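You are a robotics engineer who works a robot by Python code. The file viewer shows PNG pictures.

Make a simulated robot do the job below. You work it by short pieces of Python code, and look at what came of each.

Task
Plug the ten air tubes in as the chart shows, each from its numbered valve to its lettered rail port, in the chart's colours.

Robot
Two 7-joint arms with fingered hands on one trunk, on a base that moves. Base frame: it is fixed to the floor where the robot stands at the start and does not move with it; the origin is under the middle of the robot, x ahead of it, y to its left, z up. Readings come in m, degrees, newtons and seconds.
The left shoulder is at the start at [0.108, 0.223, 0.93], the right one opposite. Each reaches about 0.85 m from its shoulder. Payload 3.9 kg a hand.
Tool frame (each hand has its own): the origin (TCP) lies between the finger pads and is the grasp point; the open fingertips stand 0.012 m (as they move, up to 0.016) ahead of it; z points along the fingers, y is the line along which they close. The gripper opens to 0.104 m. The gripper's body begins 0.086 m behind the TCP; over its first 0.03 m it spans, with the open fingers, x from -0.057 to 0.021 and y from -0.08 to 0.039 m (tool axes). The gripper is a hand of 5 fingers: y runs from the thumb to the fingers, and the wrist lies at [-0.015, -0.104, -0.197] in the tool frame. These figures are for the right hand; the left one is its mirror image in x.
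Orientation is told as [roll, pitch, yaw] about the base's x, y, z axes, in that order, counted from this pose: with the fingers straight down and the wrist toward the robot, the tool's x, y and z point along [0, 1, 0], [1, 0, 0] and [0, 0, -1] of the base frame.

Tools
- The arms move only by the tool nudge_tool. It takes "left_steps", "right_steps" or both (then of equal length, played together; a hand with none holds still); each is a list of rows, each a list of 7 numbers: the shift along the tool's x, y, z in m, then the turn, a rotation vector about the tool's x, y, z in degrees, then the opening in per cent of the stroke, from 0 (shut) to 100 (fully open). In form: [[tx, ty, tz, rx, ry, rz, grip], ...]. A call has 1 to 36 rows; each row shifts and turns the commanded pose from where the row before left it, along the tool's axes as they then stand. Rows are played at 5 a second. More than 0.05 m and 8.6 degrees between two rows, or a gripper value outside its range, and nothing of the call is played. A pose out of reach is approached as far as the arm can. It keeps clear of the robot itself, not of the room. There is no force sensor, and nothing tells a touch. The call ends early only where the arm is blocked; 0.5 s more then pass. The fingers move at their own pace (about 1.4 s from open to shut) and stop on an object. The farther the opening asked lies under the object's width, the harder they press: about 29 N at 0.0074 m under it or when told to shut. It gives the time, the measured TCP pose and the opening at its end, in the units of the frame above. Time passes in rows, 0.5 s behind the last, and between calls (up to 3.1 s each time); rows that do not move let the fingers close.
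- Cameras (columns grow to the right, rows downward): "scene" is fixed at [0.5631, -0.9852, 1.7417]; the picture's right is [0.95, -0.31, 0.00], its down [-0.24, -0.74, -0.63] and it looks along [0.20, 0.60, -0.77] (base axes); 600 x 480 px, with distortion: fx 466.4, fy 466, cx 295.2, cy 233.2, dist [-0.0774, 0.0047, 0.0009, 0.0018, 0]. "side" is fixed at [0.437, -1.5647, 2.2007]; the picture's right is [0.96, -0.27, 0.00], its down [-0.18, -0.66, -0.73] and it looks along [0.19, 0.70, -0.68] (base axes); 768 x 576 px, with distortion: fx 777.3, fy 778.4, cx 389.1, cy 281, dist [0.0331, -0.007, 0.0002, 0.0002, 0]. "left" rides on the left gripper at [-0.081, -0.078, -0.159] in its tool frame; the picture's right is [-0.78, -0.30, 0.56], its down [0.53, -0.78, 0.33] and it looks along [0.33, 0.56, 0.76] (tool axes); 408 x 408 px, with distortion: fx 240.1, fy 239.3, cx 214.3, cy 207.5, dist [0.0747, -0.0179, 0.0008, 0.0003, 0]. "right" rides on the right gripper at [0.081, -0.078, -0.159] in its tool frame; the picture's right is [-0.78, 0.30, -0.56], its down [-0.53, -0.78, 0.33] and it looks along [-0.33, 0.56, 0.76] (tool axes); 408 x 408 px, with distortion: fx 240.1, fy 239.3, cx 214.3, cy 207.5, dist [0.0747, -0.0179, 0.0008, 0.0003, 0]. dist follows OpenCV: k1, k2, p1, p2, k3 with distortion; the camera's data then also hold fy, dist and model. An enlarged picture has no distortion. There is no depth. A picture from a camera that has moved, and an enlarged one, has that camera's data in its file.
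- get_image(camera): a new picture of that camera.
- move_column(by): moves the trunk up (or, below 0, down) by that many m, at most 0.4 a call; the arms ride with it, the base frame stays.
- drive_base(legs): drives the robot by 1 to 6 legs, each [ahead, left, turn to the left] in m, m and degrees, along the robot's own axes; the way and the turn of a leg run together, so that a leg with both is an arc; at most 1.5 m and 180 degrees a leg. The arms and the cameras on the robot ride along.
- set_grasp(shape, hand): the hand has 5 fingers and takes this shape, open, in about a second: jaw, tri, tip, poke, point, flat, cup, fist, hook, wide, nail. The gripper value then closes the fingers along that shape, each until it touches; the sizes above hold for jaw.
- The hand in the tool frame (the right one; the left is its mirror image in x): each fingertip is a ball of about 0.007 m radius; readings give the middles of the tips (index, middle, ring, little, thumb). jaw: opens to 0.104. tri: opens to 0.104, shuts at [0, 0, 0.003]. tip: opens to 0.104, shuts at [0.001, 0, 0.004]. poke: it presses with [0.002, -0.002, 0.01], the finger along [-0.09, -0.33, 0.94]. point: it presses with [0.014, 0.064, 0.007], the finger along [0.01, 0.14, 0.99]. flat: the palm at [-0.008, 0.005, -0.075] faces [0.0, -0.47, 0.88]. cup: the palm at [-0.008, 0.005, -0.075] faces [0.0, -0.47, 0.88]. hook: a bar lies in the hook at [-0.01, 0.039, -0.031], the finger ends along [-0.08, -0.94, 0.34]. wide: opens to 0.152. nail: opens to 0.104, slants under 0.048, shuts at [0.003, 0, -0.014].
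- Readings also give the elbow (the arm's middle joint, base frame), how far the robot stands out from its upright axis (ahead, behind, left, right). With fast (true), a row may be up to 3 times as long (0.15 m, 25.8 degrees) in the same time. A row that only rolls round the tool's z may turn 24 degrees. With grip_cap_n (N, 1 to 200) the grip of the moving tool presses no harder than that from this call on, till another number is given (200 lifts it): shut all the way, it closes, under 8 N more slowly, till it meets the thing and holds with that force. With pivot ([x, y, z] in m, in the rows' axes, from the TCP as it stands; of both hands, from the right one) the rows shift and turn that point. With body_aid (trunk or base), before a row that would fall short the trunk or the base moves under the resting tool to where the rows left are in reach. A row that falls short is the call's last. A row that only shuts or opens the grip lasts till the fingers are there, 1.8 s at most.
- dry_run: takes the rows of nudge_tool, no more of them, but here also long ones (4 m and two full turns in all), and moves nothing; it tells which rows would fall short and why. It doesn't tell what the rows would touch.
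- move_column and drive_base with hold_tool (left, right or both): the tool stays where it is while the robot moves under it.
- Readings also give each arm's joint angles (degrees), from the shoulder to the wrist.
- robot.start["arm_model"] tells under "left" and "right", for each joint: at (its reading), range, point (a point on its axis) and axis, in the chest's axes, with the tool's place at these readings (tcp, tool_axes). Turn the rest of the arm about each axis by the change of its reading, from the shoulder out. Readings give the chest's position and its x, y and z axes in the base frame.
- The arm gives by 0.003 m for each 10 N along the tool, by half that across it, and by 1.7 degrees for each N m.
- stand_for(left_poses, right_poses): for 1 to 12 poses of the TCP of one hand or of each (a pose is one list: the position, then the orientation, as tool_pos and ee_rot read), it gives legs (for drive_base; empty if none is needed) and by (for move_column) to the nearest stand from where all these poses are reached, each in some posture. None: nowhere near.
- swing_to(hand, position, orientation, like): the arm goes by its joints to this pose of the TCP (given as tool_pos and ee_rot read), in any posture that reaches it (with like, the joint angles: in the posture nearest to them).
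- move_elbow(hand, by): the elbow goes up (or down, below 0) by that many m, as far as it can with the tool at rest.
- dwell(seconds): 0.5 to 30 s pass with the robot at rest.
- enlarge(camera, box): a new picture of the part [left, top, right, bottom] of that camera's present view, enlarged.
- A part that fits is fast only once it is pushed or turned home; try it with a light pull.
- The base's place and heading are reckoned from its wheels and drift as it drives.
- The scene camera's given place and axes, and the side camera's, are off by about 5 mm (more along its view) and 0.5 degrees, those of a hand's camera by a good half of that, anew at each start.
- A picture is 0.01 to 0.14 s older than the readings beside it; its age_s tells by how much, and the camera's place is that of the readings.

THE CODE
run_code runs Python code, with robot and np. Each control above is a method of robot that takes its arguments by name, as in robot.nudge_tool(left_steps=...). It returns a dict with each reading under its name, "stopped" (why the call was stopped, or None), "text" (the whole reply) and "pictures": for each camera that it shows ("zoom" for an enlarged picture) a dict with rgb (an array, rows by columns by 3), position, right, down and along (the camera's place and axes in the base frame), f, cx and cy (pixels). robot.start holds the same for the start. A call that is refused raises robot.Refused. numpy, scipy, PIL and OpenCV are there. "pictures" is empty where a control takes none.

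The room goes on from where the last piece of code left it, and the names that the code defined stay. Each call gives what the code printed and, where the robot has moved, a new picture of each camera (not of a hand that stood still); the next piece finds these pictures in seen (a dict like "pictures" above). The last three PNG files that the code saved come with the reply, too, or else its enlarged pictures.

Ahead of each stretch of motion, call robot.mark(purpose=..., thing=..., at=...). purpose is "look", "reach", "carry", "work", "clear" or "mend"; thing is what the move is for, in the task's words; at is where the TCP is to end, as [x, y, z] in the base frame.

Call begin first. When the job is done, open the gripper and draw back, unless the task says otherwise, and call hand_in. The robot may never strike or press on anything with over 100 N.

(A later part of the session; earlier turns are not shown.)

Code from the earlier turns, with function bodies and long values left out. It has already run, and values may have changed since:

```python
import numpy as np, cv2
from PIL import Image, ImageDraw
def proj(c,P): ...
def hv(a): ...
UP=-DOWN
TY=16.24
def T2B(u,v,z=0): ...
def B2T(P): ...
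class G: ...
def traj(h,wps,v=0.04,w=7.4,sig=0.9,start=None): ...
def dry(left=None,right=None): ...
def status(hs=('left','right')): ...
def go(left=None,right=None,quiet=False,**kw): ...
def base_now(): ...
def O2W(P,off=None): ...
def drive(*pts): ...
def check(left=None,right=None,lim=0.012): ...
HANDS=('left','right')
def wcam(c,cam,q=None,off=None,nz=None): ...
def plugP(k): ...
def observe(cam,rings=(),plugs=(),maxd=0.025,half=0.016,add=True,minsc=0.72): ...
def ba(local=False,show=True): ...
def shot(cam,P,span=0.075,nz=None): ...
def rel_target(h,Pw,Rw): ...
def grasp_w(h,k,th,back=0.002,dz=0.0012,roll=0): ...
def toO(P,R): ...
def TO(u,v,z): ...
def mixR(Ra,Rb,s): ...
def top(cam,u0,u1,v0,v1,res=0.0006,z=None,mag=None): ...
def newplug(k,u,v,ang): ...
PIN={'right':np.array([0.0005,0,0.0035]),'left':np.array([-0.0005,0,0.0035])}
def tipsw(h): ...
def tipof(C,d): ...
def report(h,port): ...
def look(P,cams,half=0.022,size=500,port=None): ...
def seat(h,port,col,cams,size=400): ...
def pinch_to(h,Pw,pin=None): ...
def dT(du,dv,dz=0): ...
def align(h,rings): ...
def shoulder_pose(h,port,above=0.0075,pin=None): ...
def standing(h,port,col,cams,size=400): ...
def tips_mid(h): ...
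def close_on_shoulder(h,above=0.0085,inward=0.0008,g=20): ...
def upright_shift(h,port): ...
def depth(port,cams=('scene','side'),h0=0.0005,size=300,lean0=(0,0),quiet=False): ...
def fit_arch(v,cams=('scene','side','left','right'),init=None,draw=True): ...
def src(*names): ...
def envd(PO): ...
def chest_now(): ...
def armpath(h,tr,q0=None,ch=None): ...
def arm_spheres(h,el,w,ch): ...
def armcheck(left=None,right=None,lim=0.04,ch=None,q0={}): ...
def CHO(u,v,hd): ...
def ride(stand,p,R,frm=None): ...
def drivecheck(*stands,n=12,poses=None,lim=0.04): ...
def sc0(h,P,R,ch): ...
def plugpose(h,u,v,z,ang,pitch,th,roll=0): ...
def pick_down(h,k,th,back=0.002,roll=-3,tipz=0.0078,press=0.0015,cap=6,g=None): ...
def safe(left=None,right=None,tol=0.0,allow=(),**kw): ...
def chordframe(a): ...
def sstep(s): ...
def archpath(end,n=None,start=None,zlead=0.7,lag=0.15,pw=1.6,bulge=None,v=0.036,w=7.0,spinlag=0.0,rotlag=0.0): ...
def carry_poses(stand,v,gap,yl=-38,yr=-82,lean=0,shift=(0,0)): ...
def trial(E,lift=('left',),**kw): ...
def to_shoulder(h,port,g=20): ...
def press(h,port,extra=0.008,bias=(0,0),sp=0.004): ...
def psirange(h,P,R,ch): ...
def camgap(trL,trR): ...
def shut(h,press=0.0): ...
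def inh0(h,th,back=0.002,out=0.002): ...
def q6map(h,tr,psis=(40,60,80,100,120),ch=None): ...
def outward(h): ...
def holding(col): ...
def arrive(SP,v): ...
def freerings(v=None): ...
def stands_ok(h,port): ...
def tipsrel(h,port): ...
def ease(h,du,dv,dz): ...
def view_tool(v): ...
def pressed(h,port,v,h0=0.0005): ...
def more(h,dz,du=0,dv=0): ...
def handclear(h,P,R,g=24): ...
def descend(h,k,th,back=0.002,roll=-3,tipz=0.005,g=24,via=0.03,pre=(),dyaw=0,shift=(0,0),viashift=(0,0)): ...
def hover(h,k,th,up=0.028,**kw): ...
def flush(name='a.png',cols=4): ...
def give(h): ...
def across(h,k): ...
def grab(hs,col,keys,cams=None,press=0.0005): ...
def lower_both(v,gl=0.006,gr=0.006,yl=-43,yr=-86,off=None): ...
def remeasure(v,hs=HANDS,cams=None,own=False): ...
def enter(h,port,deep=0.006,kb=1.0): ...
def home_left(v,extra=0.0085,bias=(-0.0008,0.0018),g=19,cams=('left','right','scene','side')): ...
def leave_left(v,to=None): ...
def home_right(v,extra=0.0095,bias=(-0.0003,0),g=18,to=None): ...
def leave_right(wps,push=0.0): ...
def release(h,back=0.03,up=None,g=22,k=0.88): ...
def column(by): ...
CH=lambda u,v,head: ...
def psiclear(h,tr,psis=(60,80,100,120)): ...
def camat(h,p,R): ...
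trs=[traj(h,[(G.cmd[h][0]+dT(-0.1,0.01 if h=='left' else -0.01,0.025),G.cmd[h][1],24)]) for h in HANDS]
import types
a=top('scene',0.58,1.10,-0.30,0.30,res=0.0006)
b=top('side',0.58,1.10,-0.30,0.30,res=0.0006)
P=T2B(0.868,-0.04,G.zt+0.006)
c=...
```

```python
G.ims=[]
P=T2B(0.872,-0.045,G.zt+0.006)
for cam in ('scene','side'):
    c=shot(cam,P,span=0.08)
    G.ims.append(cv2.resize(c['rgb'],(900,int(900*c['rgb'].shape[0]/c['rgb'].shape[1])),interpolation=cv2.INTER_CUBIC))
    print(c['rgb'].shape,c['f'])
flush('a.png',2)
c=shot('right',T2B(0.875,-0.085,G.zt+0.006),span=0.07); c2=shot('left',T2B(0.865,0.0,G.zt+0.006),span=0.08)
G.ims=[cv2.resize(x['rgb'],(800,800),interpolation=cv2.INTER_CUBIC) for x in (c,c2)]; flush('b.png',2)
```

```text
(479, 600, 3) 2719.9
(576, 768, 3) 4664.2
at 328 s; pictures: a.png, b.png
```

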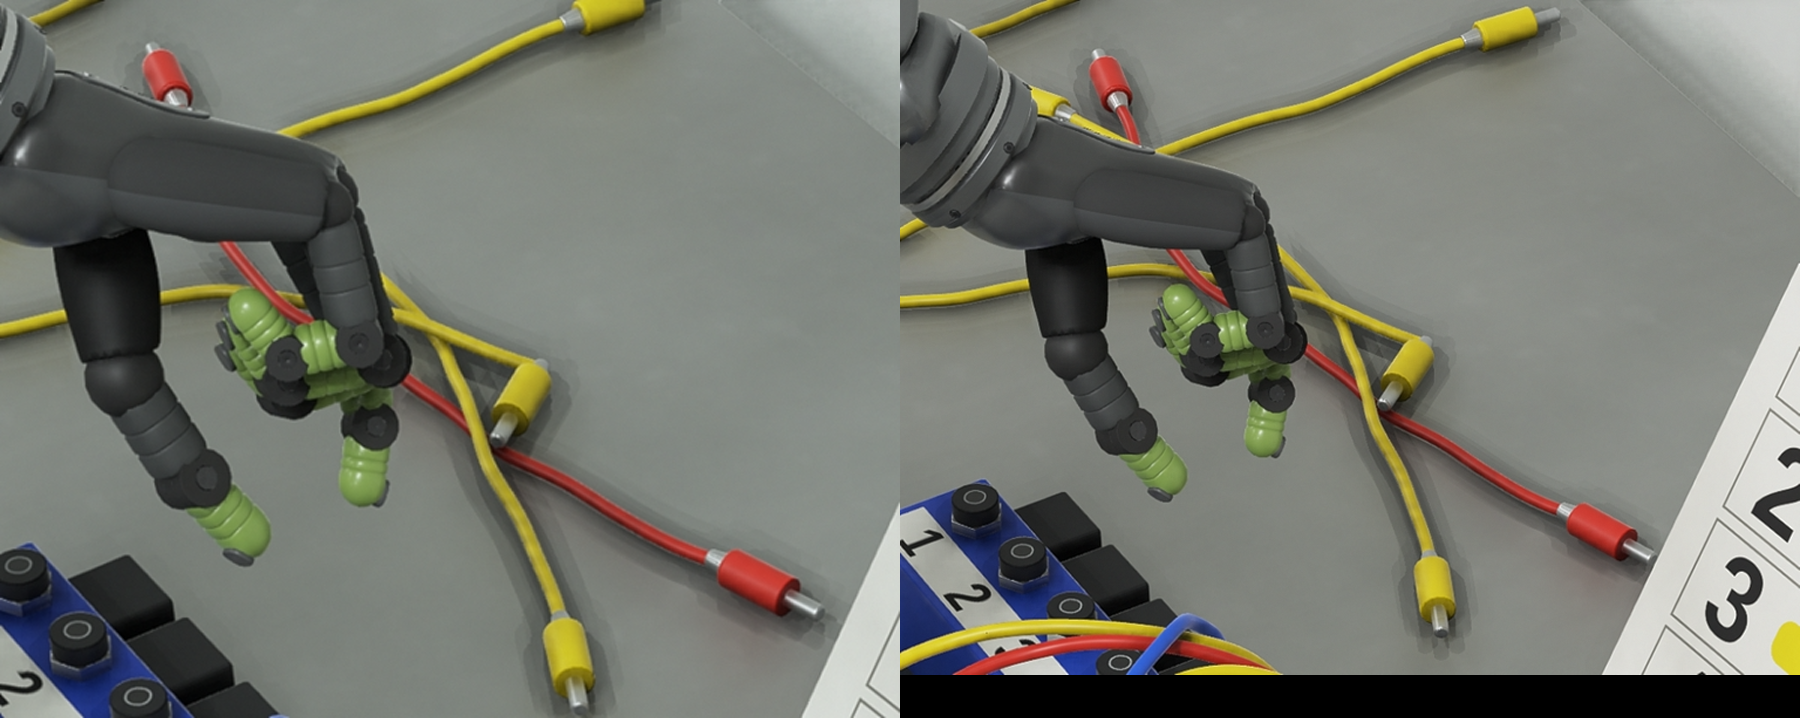

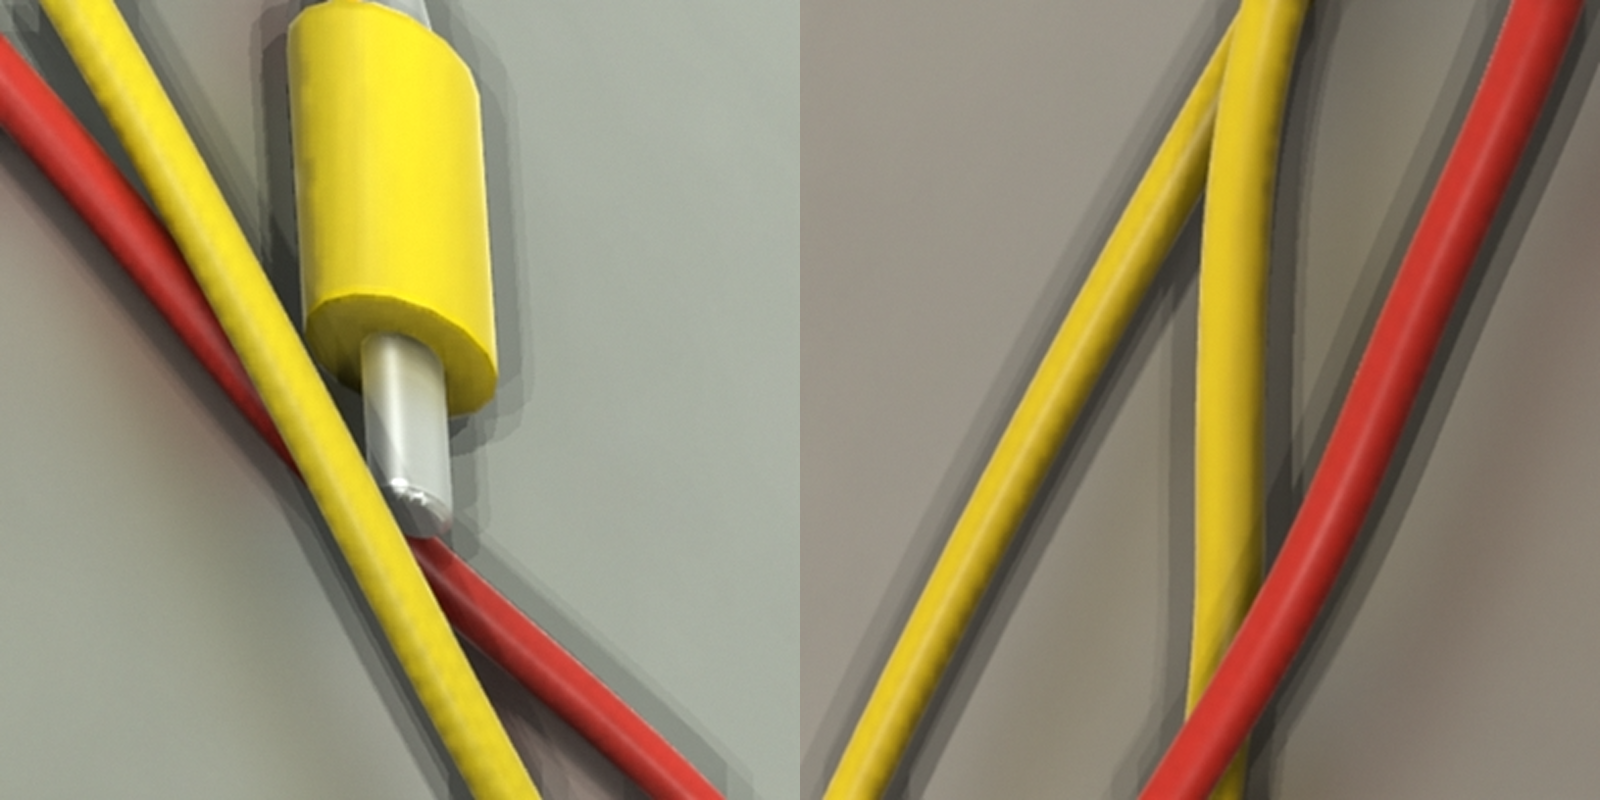

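```python
G.ims=[]
for h in HANDS: observe(h,rings=freerings(),half=0.014)
newplug('Y3k',0.879,-0.077,-140); newplug('Y5r3',0.817,-0.205,-110); newplug('Y5l3',0.84,0.167,110)
for cam in ('scene','side','right'): observe(cam,plugs=['Y3k','Y5r3'],maxd=0.015)
observe('left',plugs=['Y5l3'],maxd=0.015)
ba(local=True); flush('a.png',6)
for k in ('Y3k','Y5r3','Y5l3'):
    print(k,B2T(plugP(k)).round(4),round(np.degrees(G.PL[k][2])-TY,1))
print(base_now())
```

```text
left 
right 2(-0.4,-3.0) 3(-0.3,-3.2) 4(-0.3,-3.5) 5(-0.3,-3.8) 6(-0.2,-4.2)
scene Y3k(0.5,-0.8,-3.0deg) rim 0.55 Y5r3(-0.5,-0.1,-4.6deg) rim 0.76
side Y3k(0.7,-0.1,-2.6deg) rim 0.57 Y5r3(-0.6,0.1,-4.9deg) rim 0.75
right Y3k(1.6,-2.7,-1.3deg) rim 0.74 Y5r3(0.1,-1.4,-4.0deg) rim 0.91
left Y5l3(1.1,-0.8,6.1deg) rim 0.89
off [ 1.2 -8.3] -0.57 rms 0.25
 nz right [ 0.   0.5 -0.4] [-0.02 -0.01 -0.05]
 nz left [0.1 0.  0.1] [-0.01  0.01  0.01]
Y3k [ 0.8795 -0.0776  0.8575] -141.8
Y5r3 [ 0.8167 -0.2043  0.8575] -114.8
Y5l3 [0.8407 0.1681 0.8575] 117.1
(np.float64(0.10071939607268224), np.float64(0.03575951977801381), -5.139999999999999)
at 328 s; pictures: a.png
```

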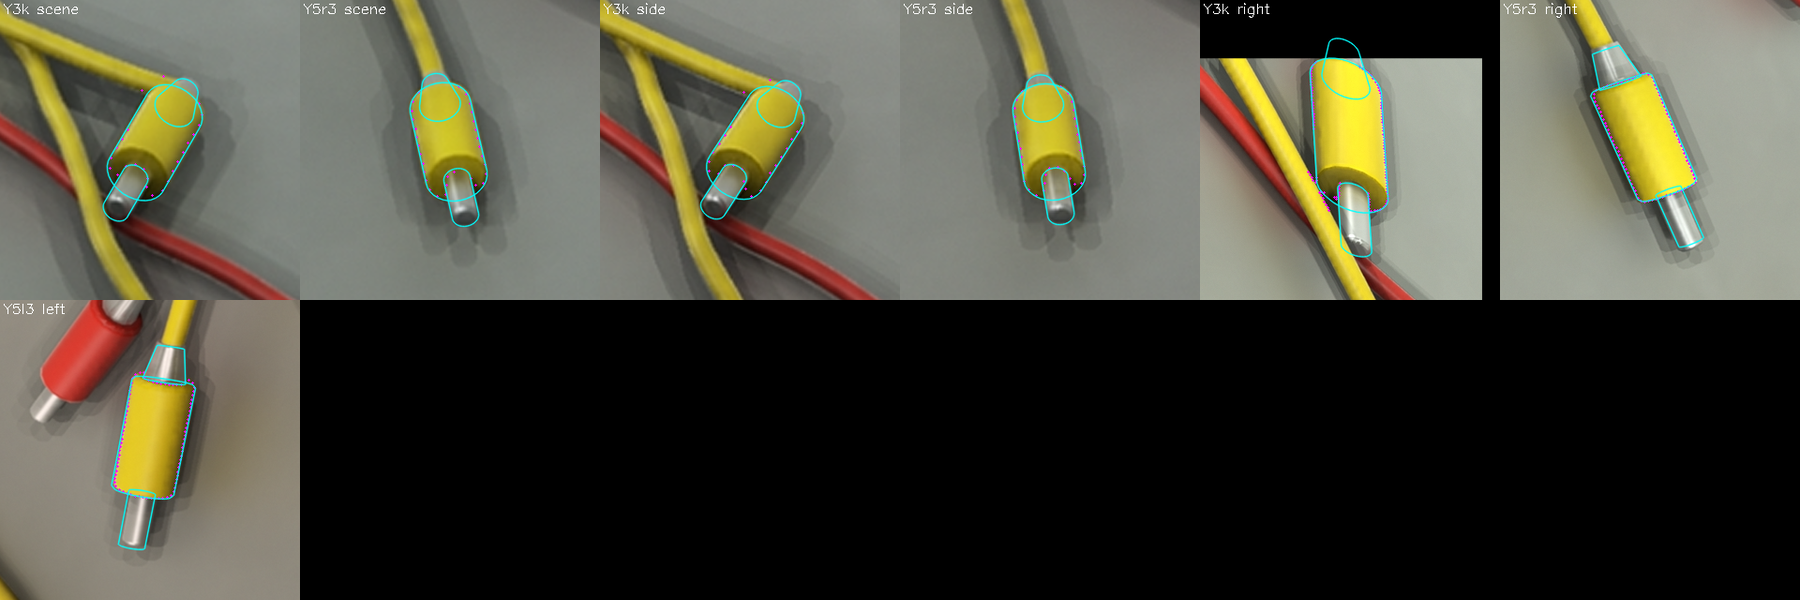

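```python
zp=G.zp
for st in [(0.101,0.036,-5.1),(0.16,0.03,-10),(0.20,0.03,-10),(0.20,0.03,0),(0.20,0.03,-20),(0.23,0.03,-10)]:
    ch=CH(*st); print(st)
    for h,a0,a1 in (('right',-142,-80),('left',38,100)):
        for th in (45,55,63,75):
            r0=psirange(h,*plugpose(h,0.8795,-0.0776,zp,a0,0,th),ch); r1=psirange(h,*plugpose(h,0.857,-0.005,zp+0.008,a1,0,th),ch)
            print('  ',h,th,'%.2f'%r0[0],r0[1],'%.2f'%r1[0],r1[1])
    for th in (55,63):
        r0=psirange('right',*plugpose('right',0.8167,-0.2043,zp,-114.8,0,th),ch); r1=psirange('left',*plugpose('left',0.8407,0.168,zp,117,0,th),ch)
        print('   Y5',th,'%.2f'%r0[0],r0[1],'%.2f'%r1[0],r1[1])
```

```text
(0.101, 0.036, -5.1)
   right 45 -9.00 None -9.00 None
   right 55 -9.00 None -9.00 None
   right 63 -9.00 None -9.00 None
   right 75 -9.00 None -9.00 None
   left 45 -9.00 None -9.00 None
   left 55 -9.00 None -9.00 None
   left 63 -9.00 None -9.00 None
   left 75 -9.00 None -9.00 None
   Y5 55 -9.00 None -9.00 None
   Y5 63 -9.00 None -9.00 None
(0.16, 0.03, -10)
   right 45 -9.00 None -9.00 None
   right 55 -9.00 None -9.00 None
   right 63 -9.00 None -9.00 None
   right 75 -9.00 None -9.00 None
   left 45 -9.00 None -9.00 None
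   left 55 -9.00 None -9.00 None
   left 63 -9.00 None -9.00 None
   left 75 -9.00 None -9.00 None
   Y5 55 -9.00 None -9.00 None
   Y5 63 -9.00 None -9.00 None
(0.2, 0.03, -10)
   right 45 -9.00 None -9.00 None
   right 55 -9.00 None -9.00 None
   right 63 -9.00 None -9.00 None
   right 75 -9.00 None -9.00 None
   left 45 1.17 (5, 135) -9.00 None
   left 55 1.29 (0, 135) -9.00 None
   left 63 1.32 (-5, 135) -9.00 None
   left 75 0.60 (-20, 135) 1.02 (0, 135)
   Y5 55 -9.00 None 0.94 (-40, 135)
   Y5 63 0.96 (-5, 135) 2.13 (-29, 140)
(0.2, 0.03, 0)
   right 45 -9.00 None -9.00 None
   right 55 -9.00 None 0.54 (35, 130)
   right 63 -9.00 None 1.02 (10, 135)
   right 75 -9.00 None 1.54 (-5, 140)
   left 45 -9.00 None -9.00 None
   left 55 -9.00 None -9.00 None
   left 63 -9.00 None -9.00 None
   left 75 -9.00 None -9.00 None
   Y5 55 1.96 (-25, 135) -9.00 None
   Y5 63 2.41 (-25, 135) -9.00 None
(0.2, 0.03, -20)
   right 45 -9.00 None -9.00 None
   right 55 -9.00 None -9.00 None
   right 63 -9.00 None -9.00 None
   right 75 -9.00 None -9.00 None
   left 45 1.69 (-14, 135) -9.00 None
   left 55 2.47 (-20, 135) -9.00 None
   left 63 2.57 (-25, 135) 1.44 (-20, 140)
   left 75 2.55 (-35, 140) 2.39 (-20, 140)
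   Y5 55 -9.00 None 1.89 (-45, 135)
   Y5 63 -9.00 None 2.05 (-40, 135)
(0.23, 0.03, -10)
   right 45 -9.00 None -9.00 None
   right 55 -9.00 None -9.00 None
   right 63 -9.00 None 0.22 None
   right 75 -9.00 None 0.78 (25, 135)
   left 45 1.49 (0, 135) -9.00 None
   left 55 1.64 (0, 135) -9.00 None
   left 63 1.72 (-5, 135) 0.45 (40, 125)
   left 75 1.76 (-10, 140) 1.52 (0, 140)
   Y5 55 1.21 (0, 135) 1.87 (-20, 135)
   Y5 63 1.71 (-5, 135) 2.08 (-20, 135)
at 328 s; pictures: none, as the robot has not moved
```

```python
ST=(0.205,0.03,-10.5)
print(drivecheck(ST))
rp={h:ride(ST,*G.cmd[h]) for h in HANDS}
for h in HANDS: print(h,B2T(O2W(rp[h][0])).round(3))
ch=CH(*ST)
for th in (63,68,75):
  for (u,v,a,z) in ((0.884,-0.074,38,zp),(0.87,-0.04,65,zp+0.022),(0.858,-0.004,88,zp+0.008)):
    P,R=plugpose('left',u,v,z,a,0,th); print(th,a,psirange('left',P,R,ch),handclear('left',P,R),end=' gap ')
    camgap([(*toO(P,R),20)],[(*rp['right'],24)])
print(psirange('right',*plugpose('right',0.8167,-0.2043,zp,-114.8,0,63),ch))
```

```text
drive: right arches 38@1.00
None
left [0.84  0.11  0.991]
right [ 0.786 -0.286  0.993]
63 38 (np.float64(1.460943957158804), (-10, 135))  gap [31]
63 65 (np.float64(1.3983818151836582), (0, 140))  gap [-6]
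63 88 (np.float64(0.939841957679054), (5, 135))  gap [-2]
68 38 (np.float64(1.4430570700026104), (-10, 135))  gap [42]
68 65 (np.float64(1.571029445941688), (-5, 140))  gap [6]
68 88 (np.float64(1.3055265657650048), (0, 135))  gap [5]
75 38 (np.float64(0.9609256342493836), (-20, 135))  gap [59]
75 65 (np.float64(1.787399999993382), (-10, 140))  gap [28]
75 88 (np.float64(1.7040421095675868), (-5, 140))  gap [22]
(np.float64(1.1354113322808739), (-5, 135))
at 328 s; pictures: none, as the robot has not moved
```

```python
robot.mark(purpose='mend',thing='yellow air tube lying across another',at=[float(x) for x in O2W(rp['left'][0])])
drive(ST)
G.ims=[]
for h in HANDS: observe(h,rings=freerings(),plugs=['Y5l3'] if h=='left' else ['Y5r3'],half=0.014,maxd=0.015)
ba(local=True); flush('a.png',6); status()
Image.fromarray(top('side',0.70,0.98,-0.26,0.24,res=0.0005)).save('b.png')
```

```text
base [  0.204   0.033 -10.24 ] None
left Y5l3(-1.4,0.6,-1.6deg) rim 0.88
right Y5r3(-0.9,2.1,-0.0deg) rim 0.93
off [ 1.4 -7.9] -0.57 rms 0.23
 nz left [-0.2 -0.  -0.1] [-0.   -0.02  0.01]
 nz right [-0.3  0.   0.1] [-0.01 -0.01 -0.02]
left T [0.8334 0.1218 0.9912] err mm [0. 0. 0.] deg 0.00 open 0.0268 q [ 52  15 -44  84  -5 -95  18] elb [0.53 0.27 1.06]
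right T [ 0.7842 -0.2769  0.9935] err mm [0. 0. 0.] deg 0.00 open 0.0257 q [ 66  26 -65  82  20 -85  33] elb [ 0.43 -0.36  1.13]
at 330 s; pictures: scene, right, left, side, a.png, b.png
```

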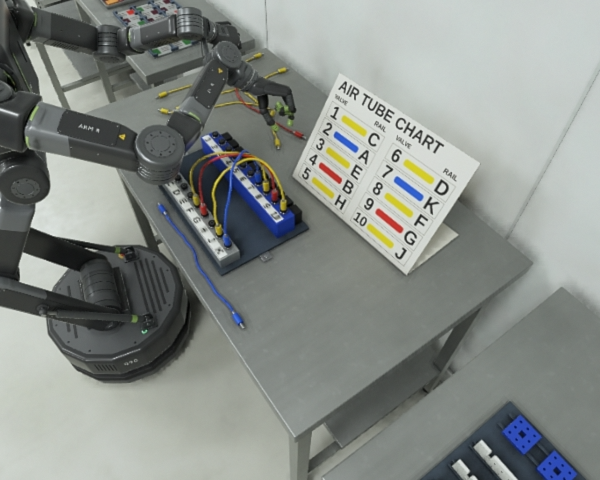

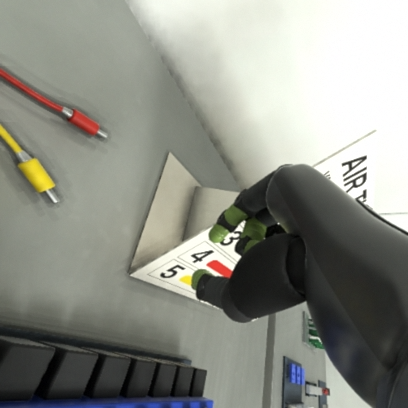

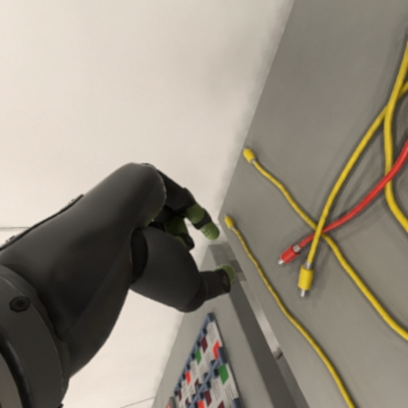

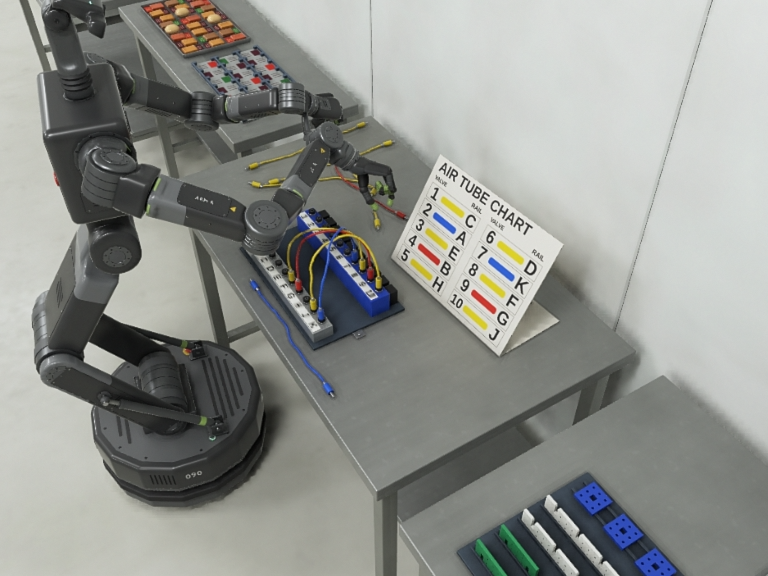

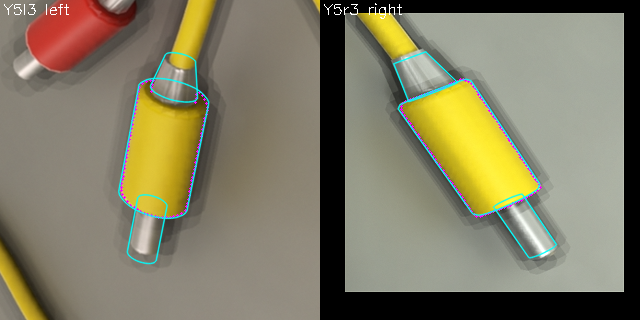

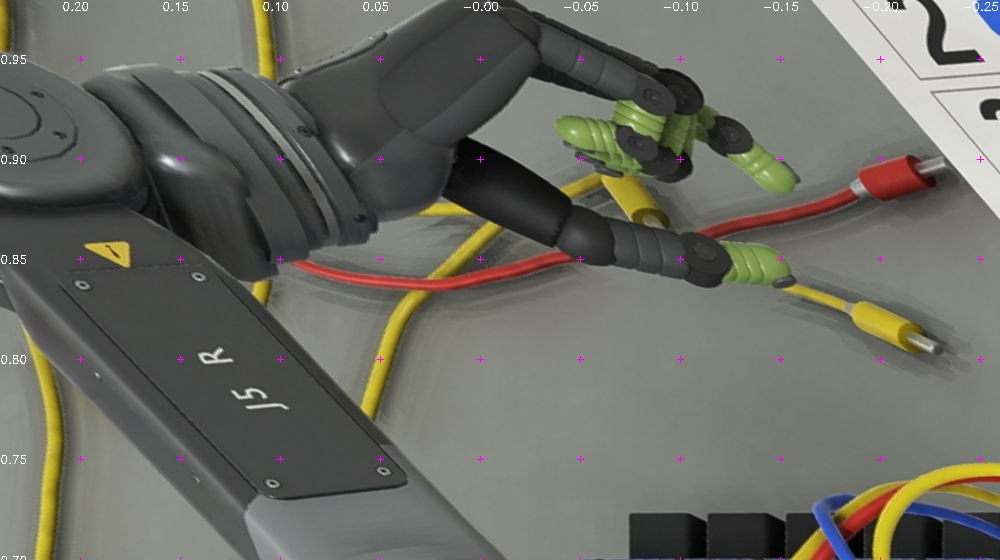

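```python
def revgrasp(k,th,shift=0.005,tipz=0.0045,roll=-3):
    C=B2T(plugP(k)); a=np.degrees(G.PL[k][2])-TY+180
    c=C+shift*np.array([np.cos(np.radians(a)),np.sin(np.radians(a)),0])
    return plugpose('left',c[0],c[1],G.zt+tipz,a,0,th,roll)
Pw,Rw=revgrasp('Y3k',72); pg,rg=rel_target('left',Pw,Rw)
# compare with the usual grasp for the height convention
print(B2T(grasp_w('left','Y5l3',72,back=0.0,dz=0.0045-G.rs,roll=-3)[0]).round(4), B2T(plugpose('left',*B2T(plugP('Y5l3'))[:2],G.zt+0.0045,116,0,72,-3)[0]).round(4))
p0,R0=G.cmd['left']
trL=traj('left',[((p0+pg)/2*[1,1,0]+UP*0.935+dT(0.0,0.02),mixR(R0,rg,0.65),20),(pg+UP*0.04,rg,20),(pg+UP*0.026,rg,20,0.02)],sig=0.9)
print(len(trL)); camgap(trL,[(*G.cmd['right'],24)]); check(trL); armcheck(trL); print(dry(trL))
```

```text
[0.8401 0.1692 0.8585] [0.8401 0.1692 0.8585]
11
[50, 50, 53, 57, 61, 57, 47, 40, 42, 47, 49]
check(11 rows): both hands cam/cam 40.5mm@7
arms: both arms 40@7 | left end q [ 59   0 -48  43  30 -48 -12] elb [0.54 0.18 1.08]
dry(11 rows): every row is in reach
left fingertips at the last pose, as now bent (base frame): [[0.882, 0.175, 0.882], [0.856, 0.184, 0.932], [0.861, 0.196, 0.945], [0.863, 0.205, 0.955], [0.849, 0.197, 0.882]]
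{'stopped': None, 'text': 'every row is in reach\nleft fingertips at the last pose, as now bent (base frame): [[0.882, 0.175, 0.882], [0.856, 0.184, 0.932], [0.861, 0.196, 0.945], [0.863, 0.205, 0.955], [0.849, 0.197, 0.882]]', 'every row is in reach': '', 'left fingertips at the last pose, as now bent (base frame)': [[0.882, 0.175, 0.882], [0.856, 0.184, 0.932], [0.861, 0.196, 0.945], [0.863, 0.205, 0.955], [0.849, 0.197, 0.882]], 'pictures': {}}
at 330 s; pictures: scene, side
```

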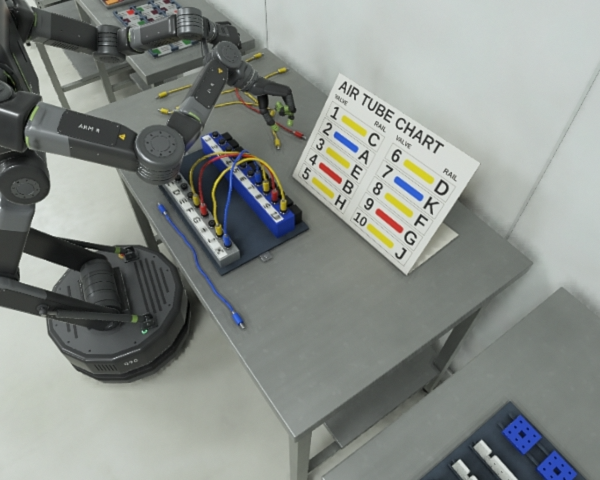

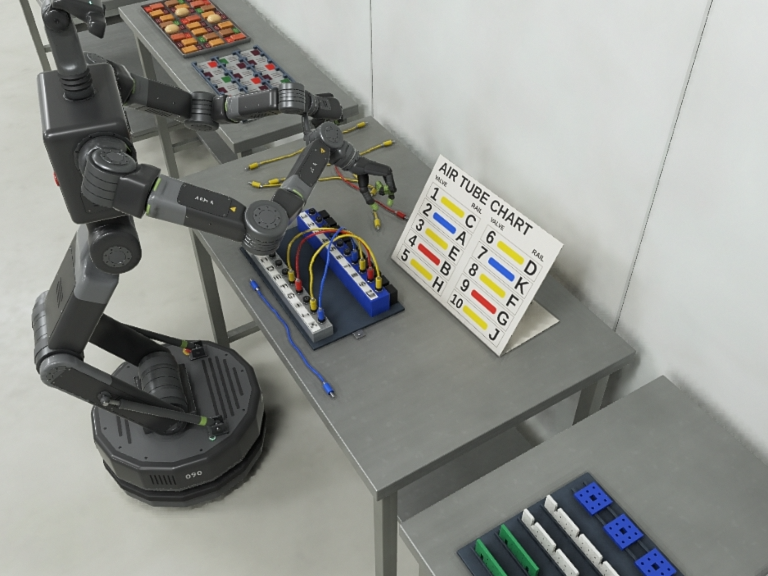

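```python
robot.mark(purpose='mend',thing='plug of the yellow tube lying across another',at=[float(x) for x in Pw])
safe(trL,grip_cap_n=8)
G.ims=[]
observe('left',plugs=['Y3k'],maxd=0.015); ba(local=True)
print(B2T(plugP('Y3k')).round(4),round(np.degrees(G.PL['Y3k'][2])-TY,1))
c=shot('left',T2B(0.872,-0.06,G.zp),span=0.11); im=c['rgb'].copy(); cw=wcam(c,'left')
Pw,Rw=revgrasp('Y3k',72)
for s in (-1,1):
    q=Pw+Rw@PIN['left']+s*Rw[:,1]*0.0175; q[2]=G.zt+0.007
    pts=proj(cw,[q+0.007*hv(a) for a in range(0,360,10)]); cv2.polylines(im,[pts.astype(np.int32)],True,(0,255,255),1)
G.ims.append(cv2.resize(im,(800,800),interpolation=cv2.INTER_CUBIC)); flush('a.png',2)
```

```text
check(11 rows): both hands cam/cam 40.5mm@7
arms: both arms 40@7 | left end q [ 59   0 -48  43  30 -48 -12] elb [0.54 0.18 1.08]
left T [ 0.8805 -0.0665  0.8852] err mm [-0.2 -2.8  1.1] deg 0.21 open 0.0202 q [ 57  -1 -43  44  26 -50 -14] elb [0.53 0.18 1.07]
left Y3k(-1.4,0.6,0.3deg) rim 0.65
off [ 1.4 -7.9] -0.57 rms 0.19
 nz left [-0.2 -0.  -0.1] [-0.   -0.02  0.01]
 nz right [-0.3  0.   0.1] [-0.01 -0.01 -0.02]
 nz left [-0.1 -0.  -0. ] [ 0.   -0.01  0.  ]
[ 0.8789 -0.0765  0.8575] -141.0
at 332 s; pictures: scene, left, side, a.png
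```

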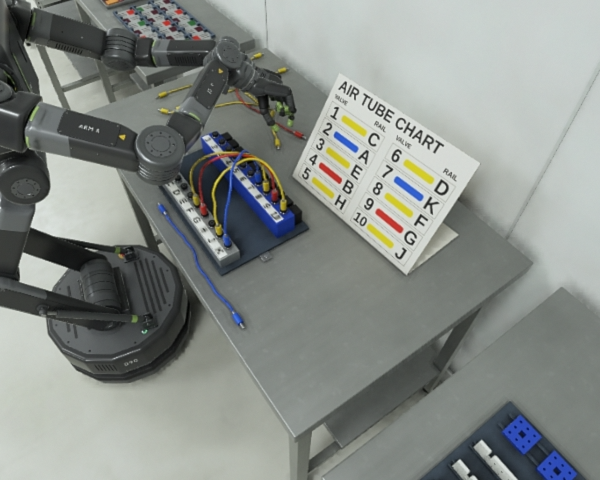

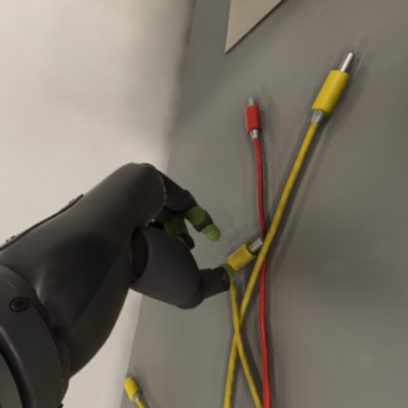

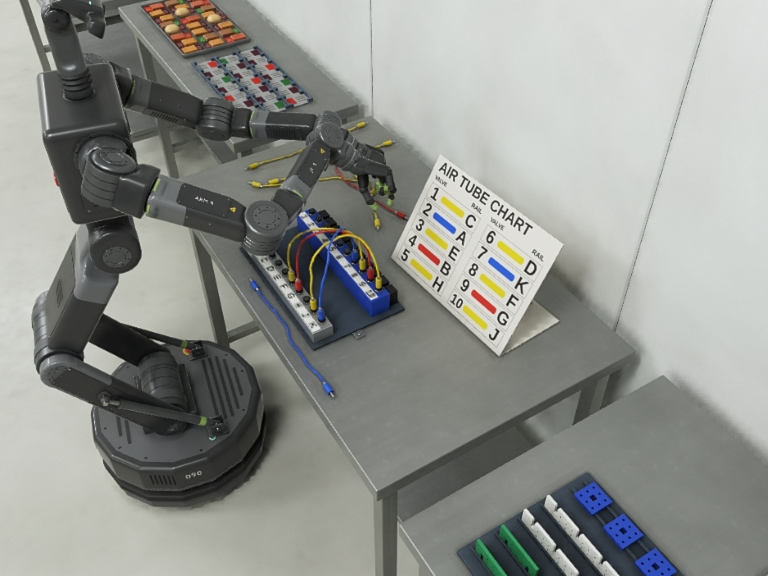

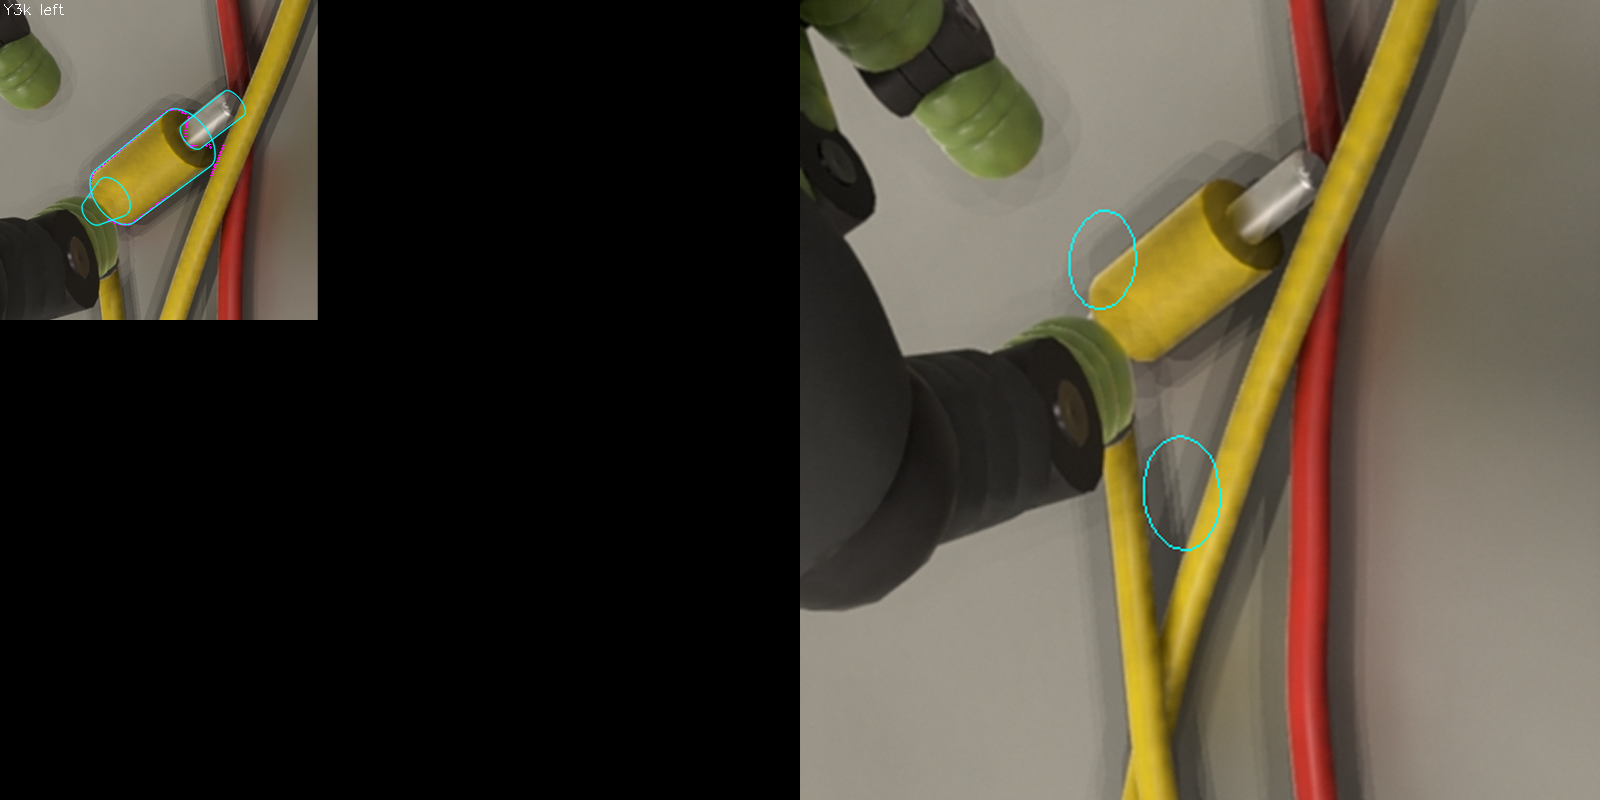

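```python
print([B2T(t).round(4) for t in tipsw('left')])
C=B2T(plugP('Y3k')); a=np.radians(np.degrees(G.PL['Y3k'][2])-TY+180); dd=np.array([np.cos(a),np.sin(a),0]); yy=np.array([np.sin(a),-np.cos(a),0])
for t in tipsw('left'): e=B2T(t)-C; print('along %.1f across %.1f up %.1f'%(e@dd*1000,e@yy*1000,e[2]*1000))
pg,rg=rel_target('left',Pw,Rw); print((B2T(O2W(pg))-B2T(O2W(G.cmd['left'][0]))).round(4))
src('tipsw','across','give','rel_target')
```

```text
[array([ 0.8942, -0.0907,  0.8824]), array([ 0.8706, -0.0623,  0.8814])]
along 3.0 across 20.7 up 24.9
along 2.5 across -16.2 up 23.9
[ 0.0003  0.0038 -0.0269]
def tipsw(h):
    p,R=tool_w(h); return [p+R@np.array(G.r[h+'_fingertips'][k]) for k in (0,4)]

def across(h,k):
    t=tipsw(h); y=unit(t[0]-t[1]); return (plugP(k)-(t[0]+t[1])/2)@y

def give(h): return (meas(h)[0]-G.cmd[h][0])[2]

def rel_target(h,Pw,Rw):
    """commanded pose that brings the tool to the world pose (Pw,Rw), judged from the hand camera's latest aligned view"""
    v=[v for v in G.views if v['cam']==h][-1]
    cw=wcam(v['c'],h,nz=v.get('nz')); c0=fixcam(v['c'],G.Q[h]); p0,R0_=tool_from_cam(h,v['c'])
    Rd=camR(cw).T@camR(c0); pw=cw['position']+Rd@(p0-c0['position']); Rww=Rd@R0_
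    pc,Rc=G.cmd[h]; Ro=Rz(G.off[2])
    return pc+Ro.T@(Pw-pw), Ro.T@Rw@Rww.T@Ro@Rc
at 332 s; pictures: none, as the robot has not moved
```

```python
pg2=pg+dT(*(yy[:2]*0.001))
tr=traj('left',[(pg2+UP*0.010,rg,19,0.010),(pg2,rg,19,0.005)],sig=0.6)
safe(tr,grip_cap_n=8)
for t in tipsw('left'): e=B2T(t)-C; print('along %.1f across %.1f up %.1f'%(e@dd*1000,e@yy*1000,e[2]*1000))
print('give',give('left'))
c=shot('left',T2B(0.872,-0.06,G.zp),span=0.11); G.ims=[cv2.resize(c['rgb'],(800,800),interpolation=cv2.INTER_CUBIC)]; flush('a.png')
```

```text
check(6 rows): left table ttip -3.8mm@5; left table idip 9.4mm@5
arms: both arms 50@0 | left end q [ 57  -3 -43  38  26 -45 -15] elb [0.53 0.16 1.08]
left T [ 0.8837 -0.0638  0.8633] err mm [ 2.2 -2.5  6.1] deg 0.33 open 0.0201 q [ 58  -2 -46  38  28 -44 -14] elb [0.53 0.17 1.08]
along 7.4 across 20.7 up 2.9
along 8.0 across -15.4 up 2.6
give 0.0060796287383579894
at 334 s; pictures: scene, left, side, a.png
```

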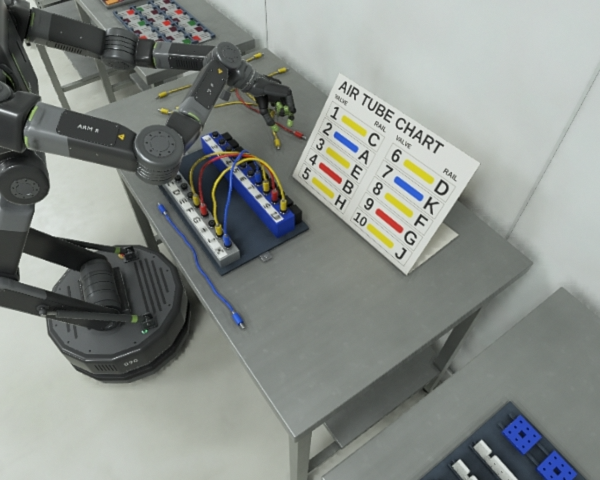

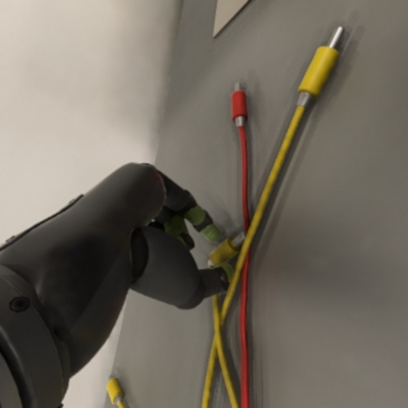

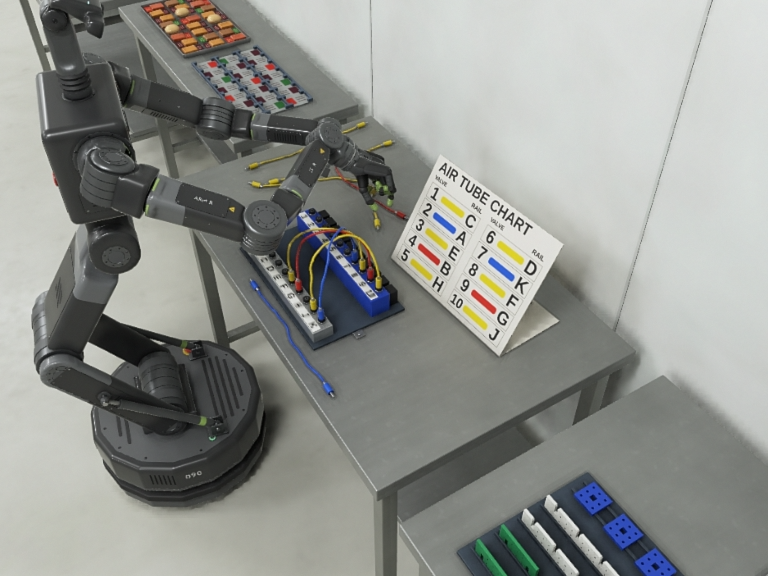

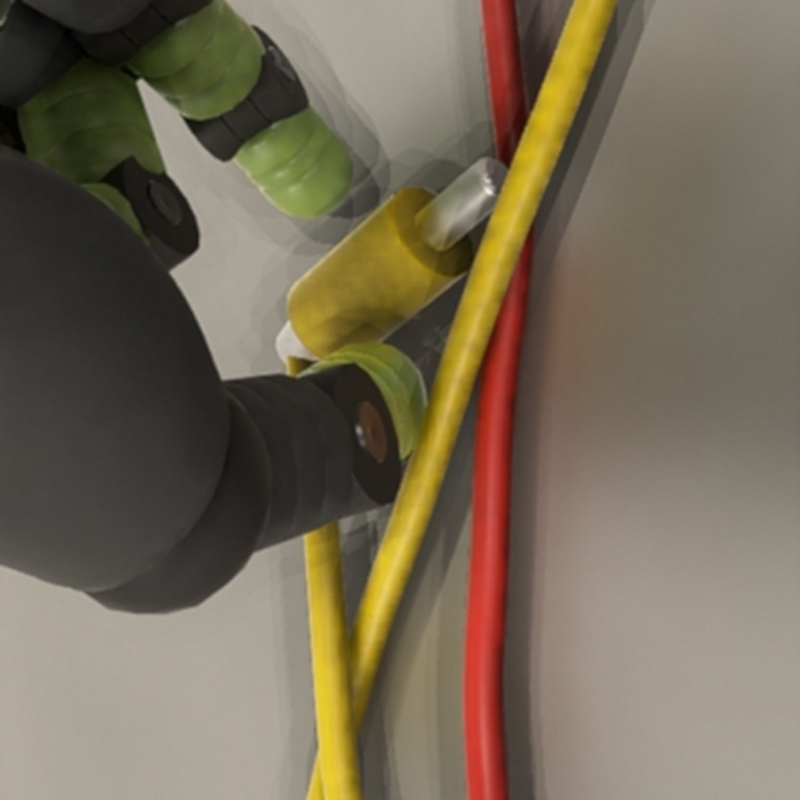

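```python
p,R=G.cmd['left']; s=dT(*(-dd[:2]*0.002))+UP*0.001
go(left=[(p+s,R,0),(p+s,R,0),(p+s,R,0),(p+s,R,0)],grip_cap_n=8)
for t in tipsw('left'): e=B2T(t)-C; print('along %.1f across %.1f up %.1f'%(e@dd*1000,e@yy*1000,e[2]*1000))
c=shot('left',T2B(0.872,-0.06,G.zp),span=0.11); G.ims=[cv2.resize(c['rgb'],(800,800),interpolation=cv2.INTER_CUBIC)]; flush('a.png')
```

```text
left T [ 0.8816 -0.0636  0.8615] err mm [ 1.2 -1.3  3.3] deg 0.42 open 0.0079 q [ 58  -2 -47  39  28 -45 -13] elb [0.53 0.18 1.08]
along 4.8 across 9.3 up 0.4
along 7.1 across -13.8 up 1.3
at 335 s; pictures: scene, left, side, a.png
```

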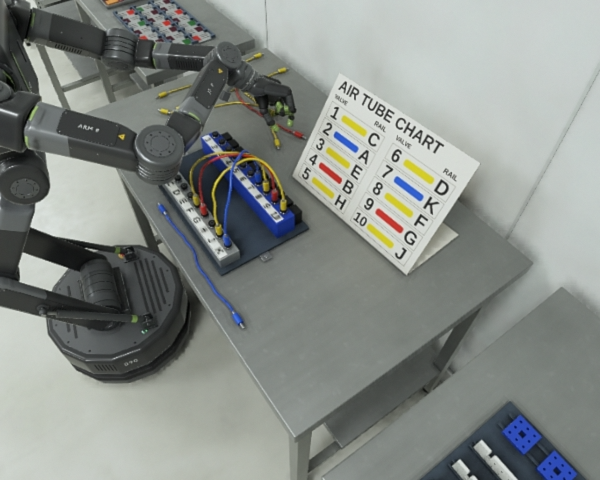

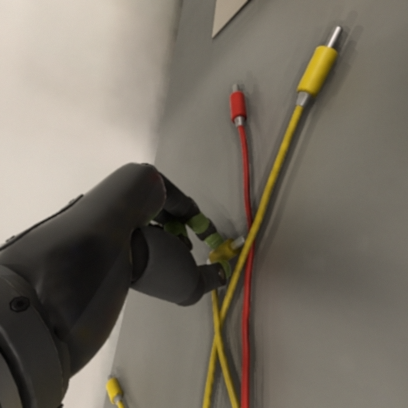

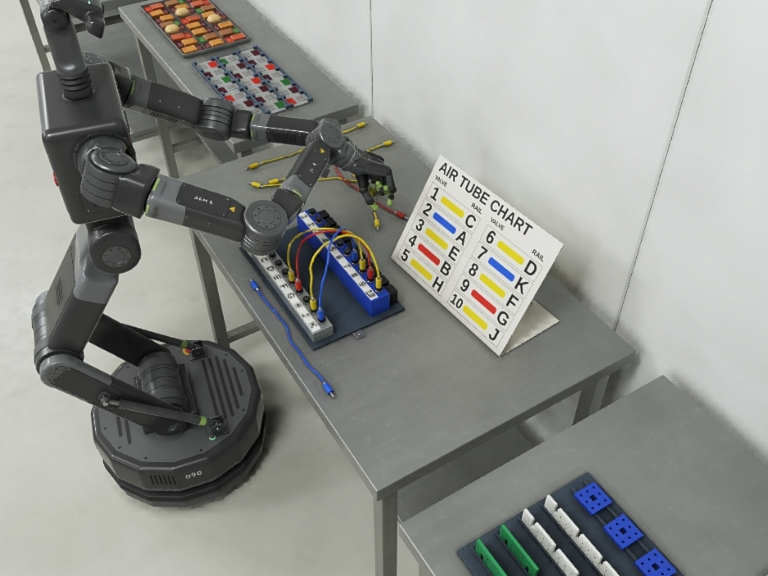

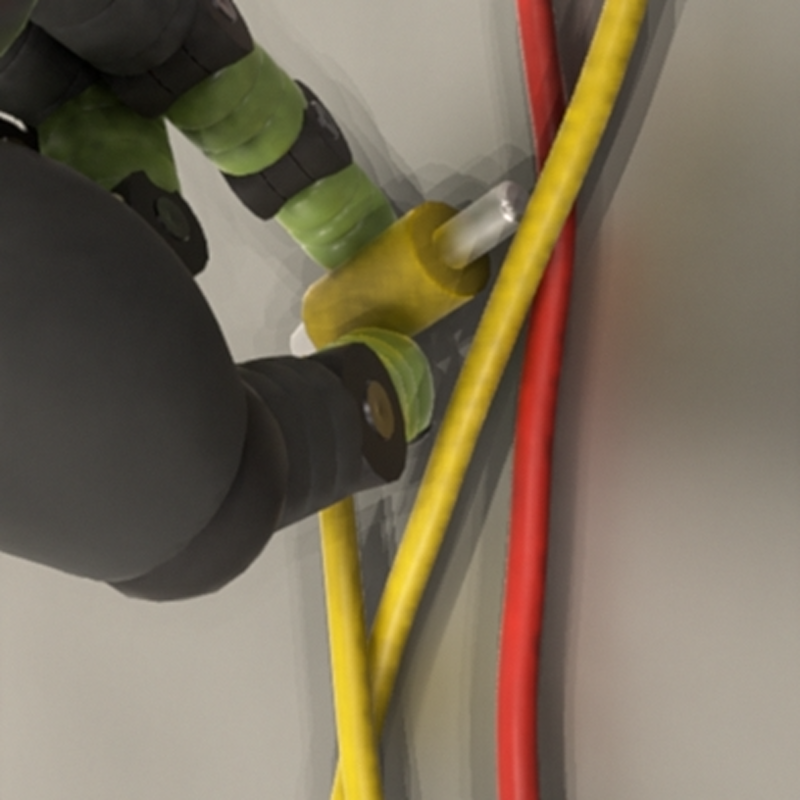

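```python
def lp(u,v,dz,a,th): return toO(*plugpose('left',u,v,G.zp+dz,a,0,th,-3))
wps=[(*lp(0.8845,-0.072,0.005,48,72),0,0.005),(*lp(0.882,-0.060,0.019,64,74),0,0.012),(*lp(0.868,-0.026,0.020,84,75),0,0.012),(*lp(0.858,-0.008,0.010,91,75),0,0.008)]
tr=traj('left',wps,sig=0.8,w=5); print(len(tr)); camgap(tr,[(*G.cmd['right'],24)])
print(B2T(O2W(G.cmd['left'][0])).round(4),B2T(O2W(wps[0][0])).round(4))
robot.mark(purpose='mend',thing='plug of the yellow tube lying across another',at=[float(x) for x in O2W(tr[-1][0])])
safe(tr,grip_cap_n=8)
c=shot('left',T2B(0.858,0.0,G.zp),span=0.16); G.ims=[cv2.resize(c['rgb'],(800,800),interpolation=cv2.INTER_CUBIC),top('left',0.70,0.98,-0.16,0.14,res=0.00035)]; flush('a.png')
Image.fromarray(top('side',0.60,0.98,-0.26,0.24,res=0.0005)).save('b.png')
```

```text
24
[59, 56, 51, 46, 41, 38, 34, 31, 28, 25, 22, 20, 18, 16, 15, 14, 13, 12, 11, 11, 12, 13, 14, 14]
[ 0.8822 -0.073   0.8583] [ 0.884  -0.0723  0.866 ]
check(24 rows): left table ttip -2.4mm@0; left table idip 10.6mm@0; both hands wrist/cam 11.2mm@19
Traceback (most recent call last):
  File "code204", line 7, in <module>
    safe(tr,grip_cap_n=8)
    ~~~~^^^^^^^^^^^^^^^^^
RuntimeError: clearance ('both', 'hands', '') (np.float64(0.01120255047217264), 19, 'wrist/cam')
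at 335 s; pictures: none, as the robot has not moved
```

```python
wps=[(*lp(0.8845,-0.072,0.004,48,73),0,0.005),(*lp(0.882,-0.060,0.018,63,77),0,0.012),(*lp(0.868,-0.026,0.019,79,81),0,0.012),(*lp(0.859,-0.007,0.009,85,81),0,0.008)]
tr=traj('left',wps,sig=0.8,w=5); print(len(tr)); camgap(tr,[(*G.cmd['right'],24)]); dry(tr)
robot.mark(purpose='mend',thing='plug of the yellow tube lying across another',at=[float(x) for x in O2W(tr[-1][0])])
safe(tr,grip_cap_n=8)
c=shot('left',T2B(0.858,0.0,G.zp),span=0.16); G.ims=[cv2.resize(c['rgb'],(800,800),interpolation=cv2.INTER_CUBIC),top('left',0.70,0.98,-0.16,0.14,res=0.00035)]; flush('a.png')
Image.fromarray(top('side',0.60,0.98,-0.26,0.24,res=0.0005)).save('b.png')
```

```text
22
[59, 57, 53, 48, 44, 42, 40, 37, 35, 34, 32, 32, 33, 33, 34, 35, 36, 38, 39, 41, 43, 43]
dry(22 rows): every row is in reach
left fingertips at the last pose, as now bent (base frame): [[0.831, 0.244, 0.867], [0.816, 0.242, 0.923], [0.809, 0.255, 0.933], [0.806, 0.264, 0.941], [0.808, 0.242, 0.867]]
check(22 rows): left table ttip -2.4mm@0; left table idip 10.6mm@0; both hands wrist/cam 32.5mm@11
arms: both arms 29@11 | left end q [ 53   3 -48  55   4 -70  43] elb [0.52 0.2  1.06]
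left T [0.8581 0.0025 0.8717] err mm [ 1.7 -0.7  1.7] deg 0.31 open 0.0085 q [ 54   5 -52  56   8 -70  45] elb [0.53 0.21 1.06]
at 341 s; pictures: scene, left, side, a.png, b.png
```

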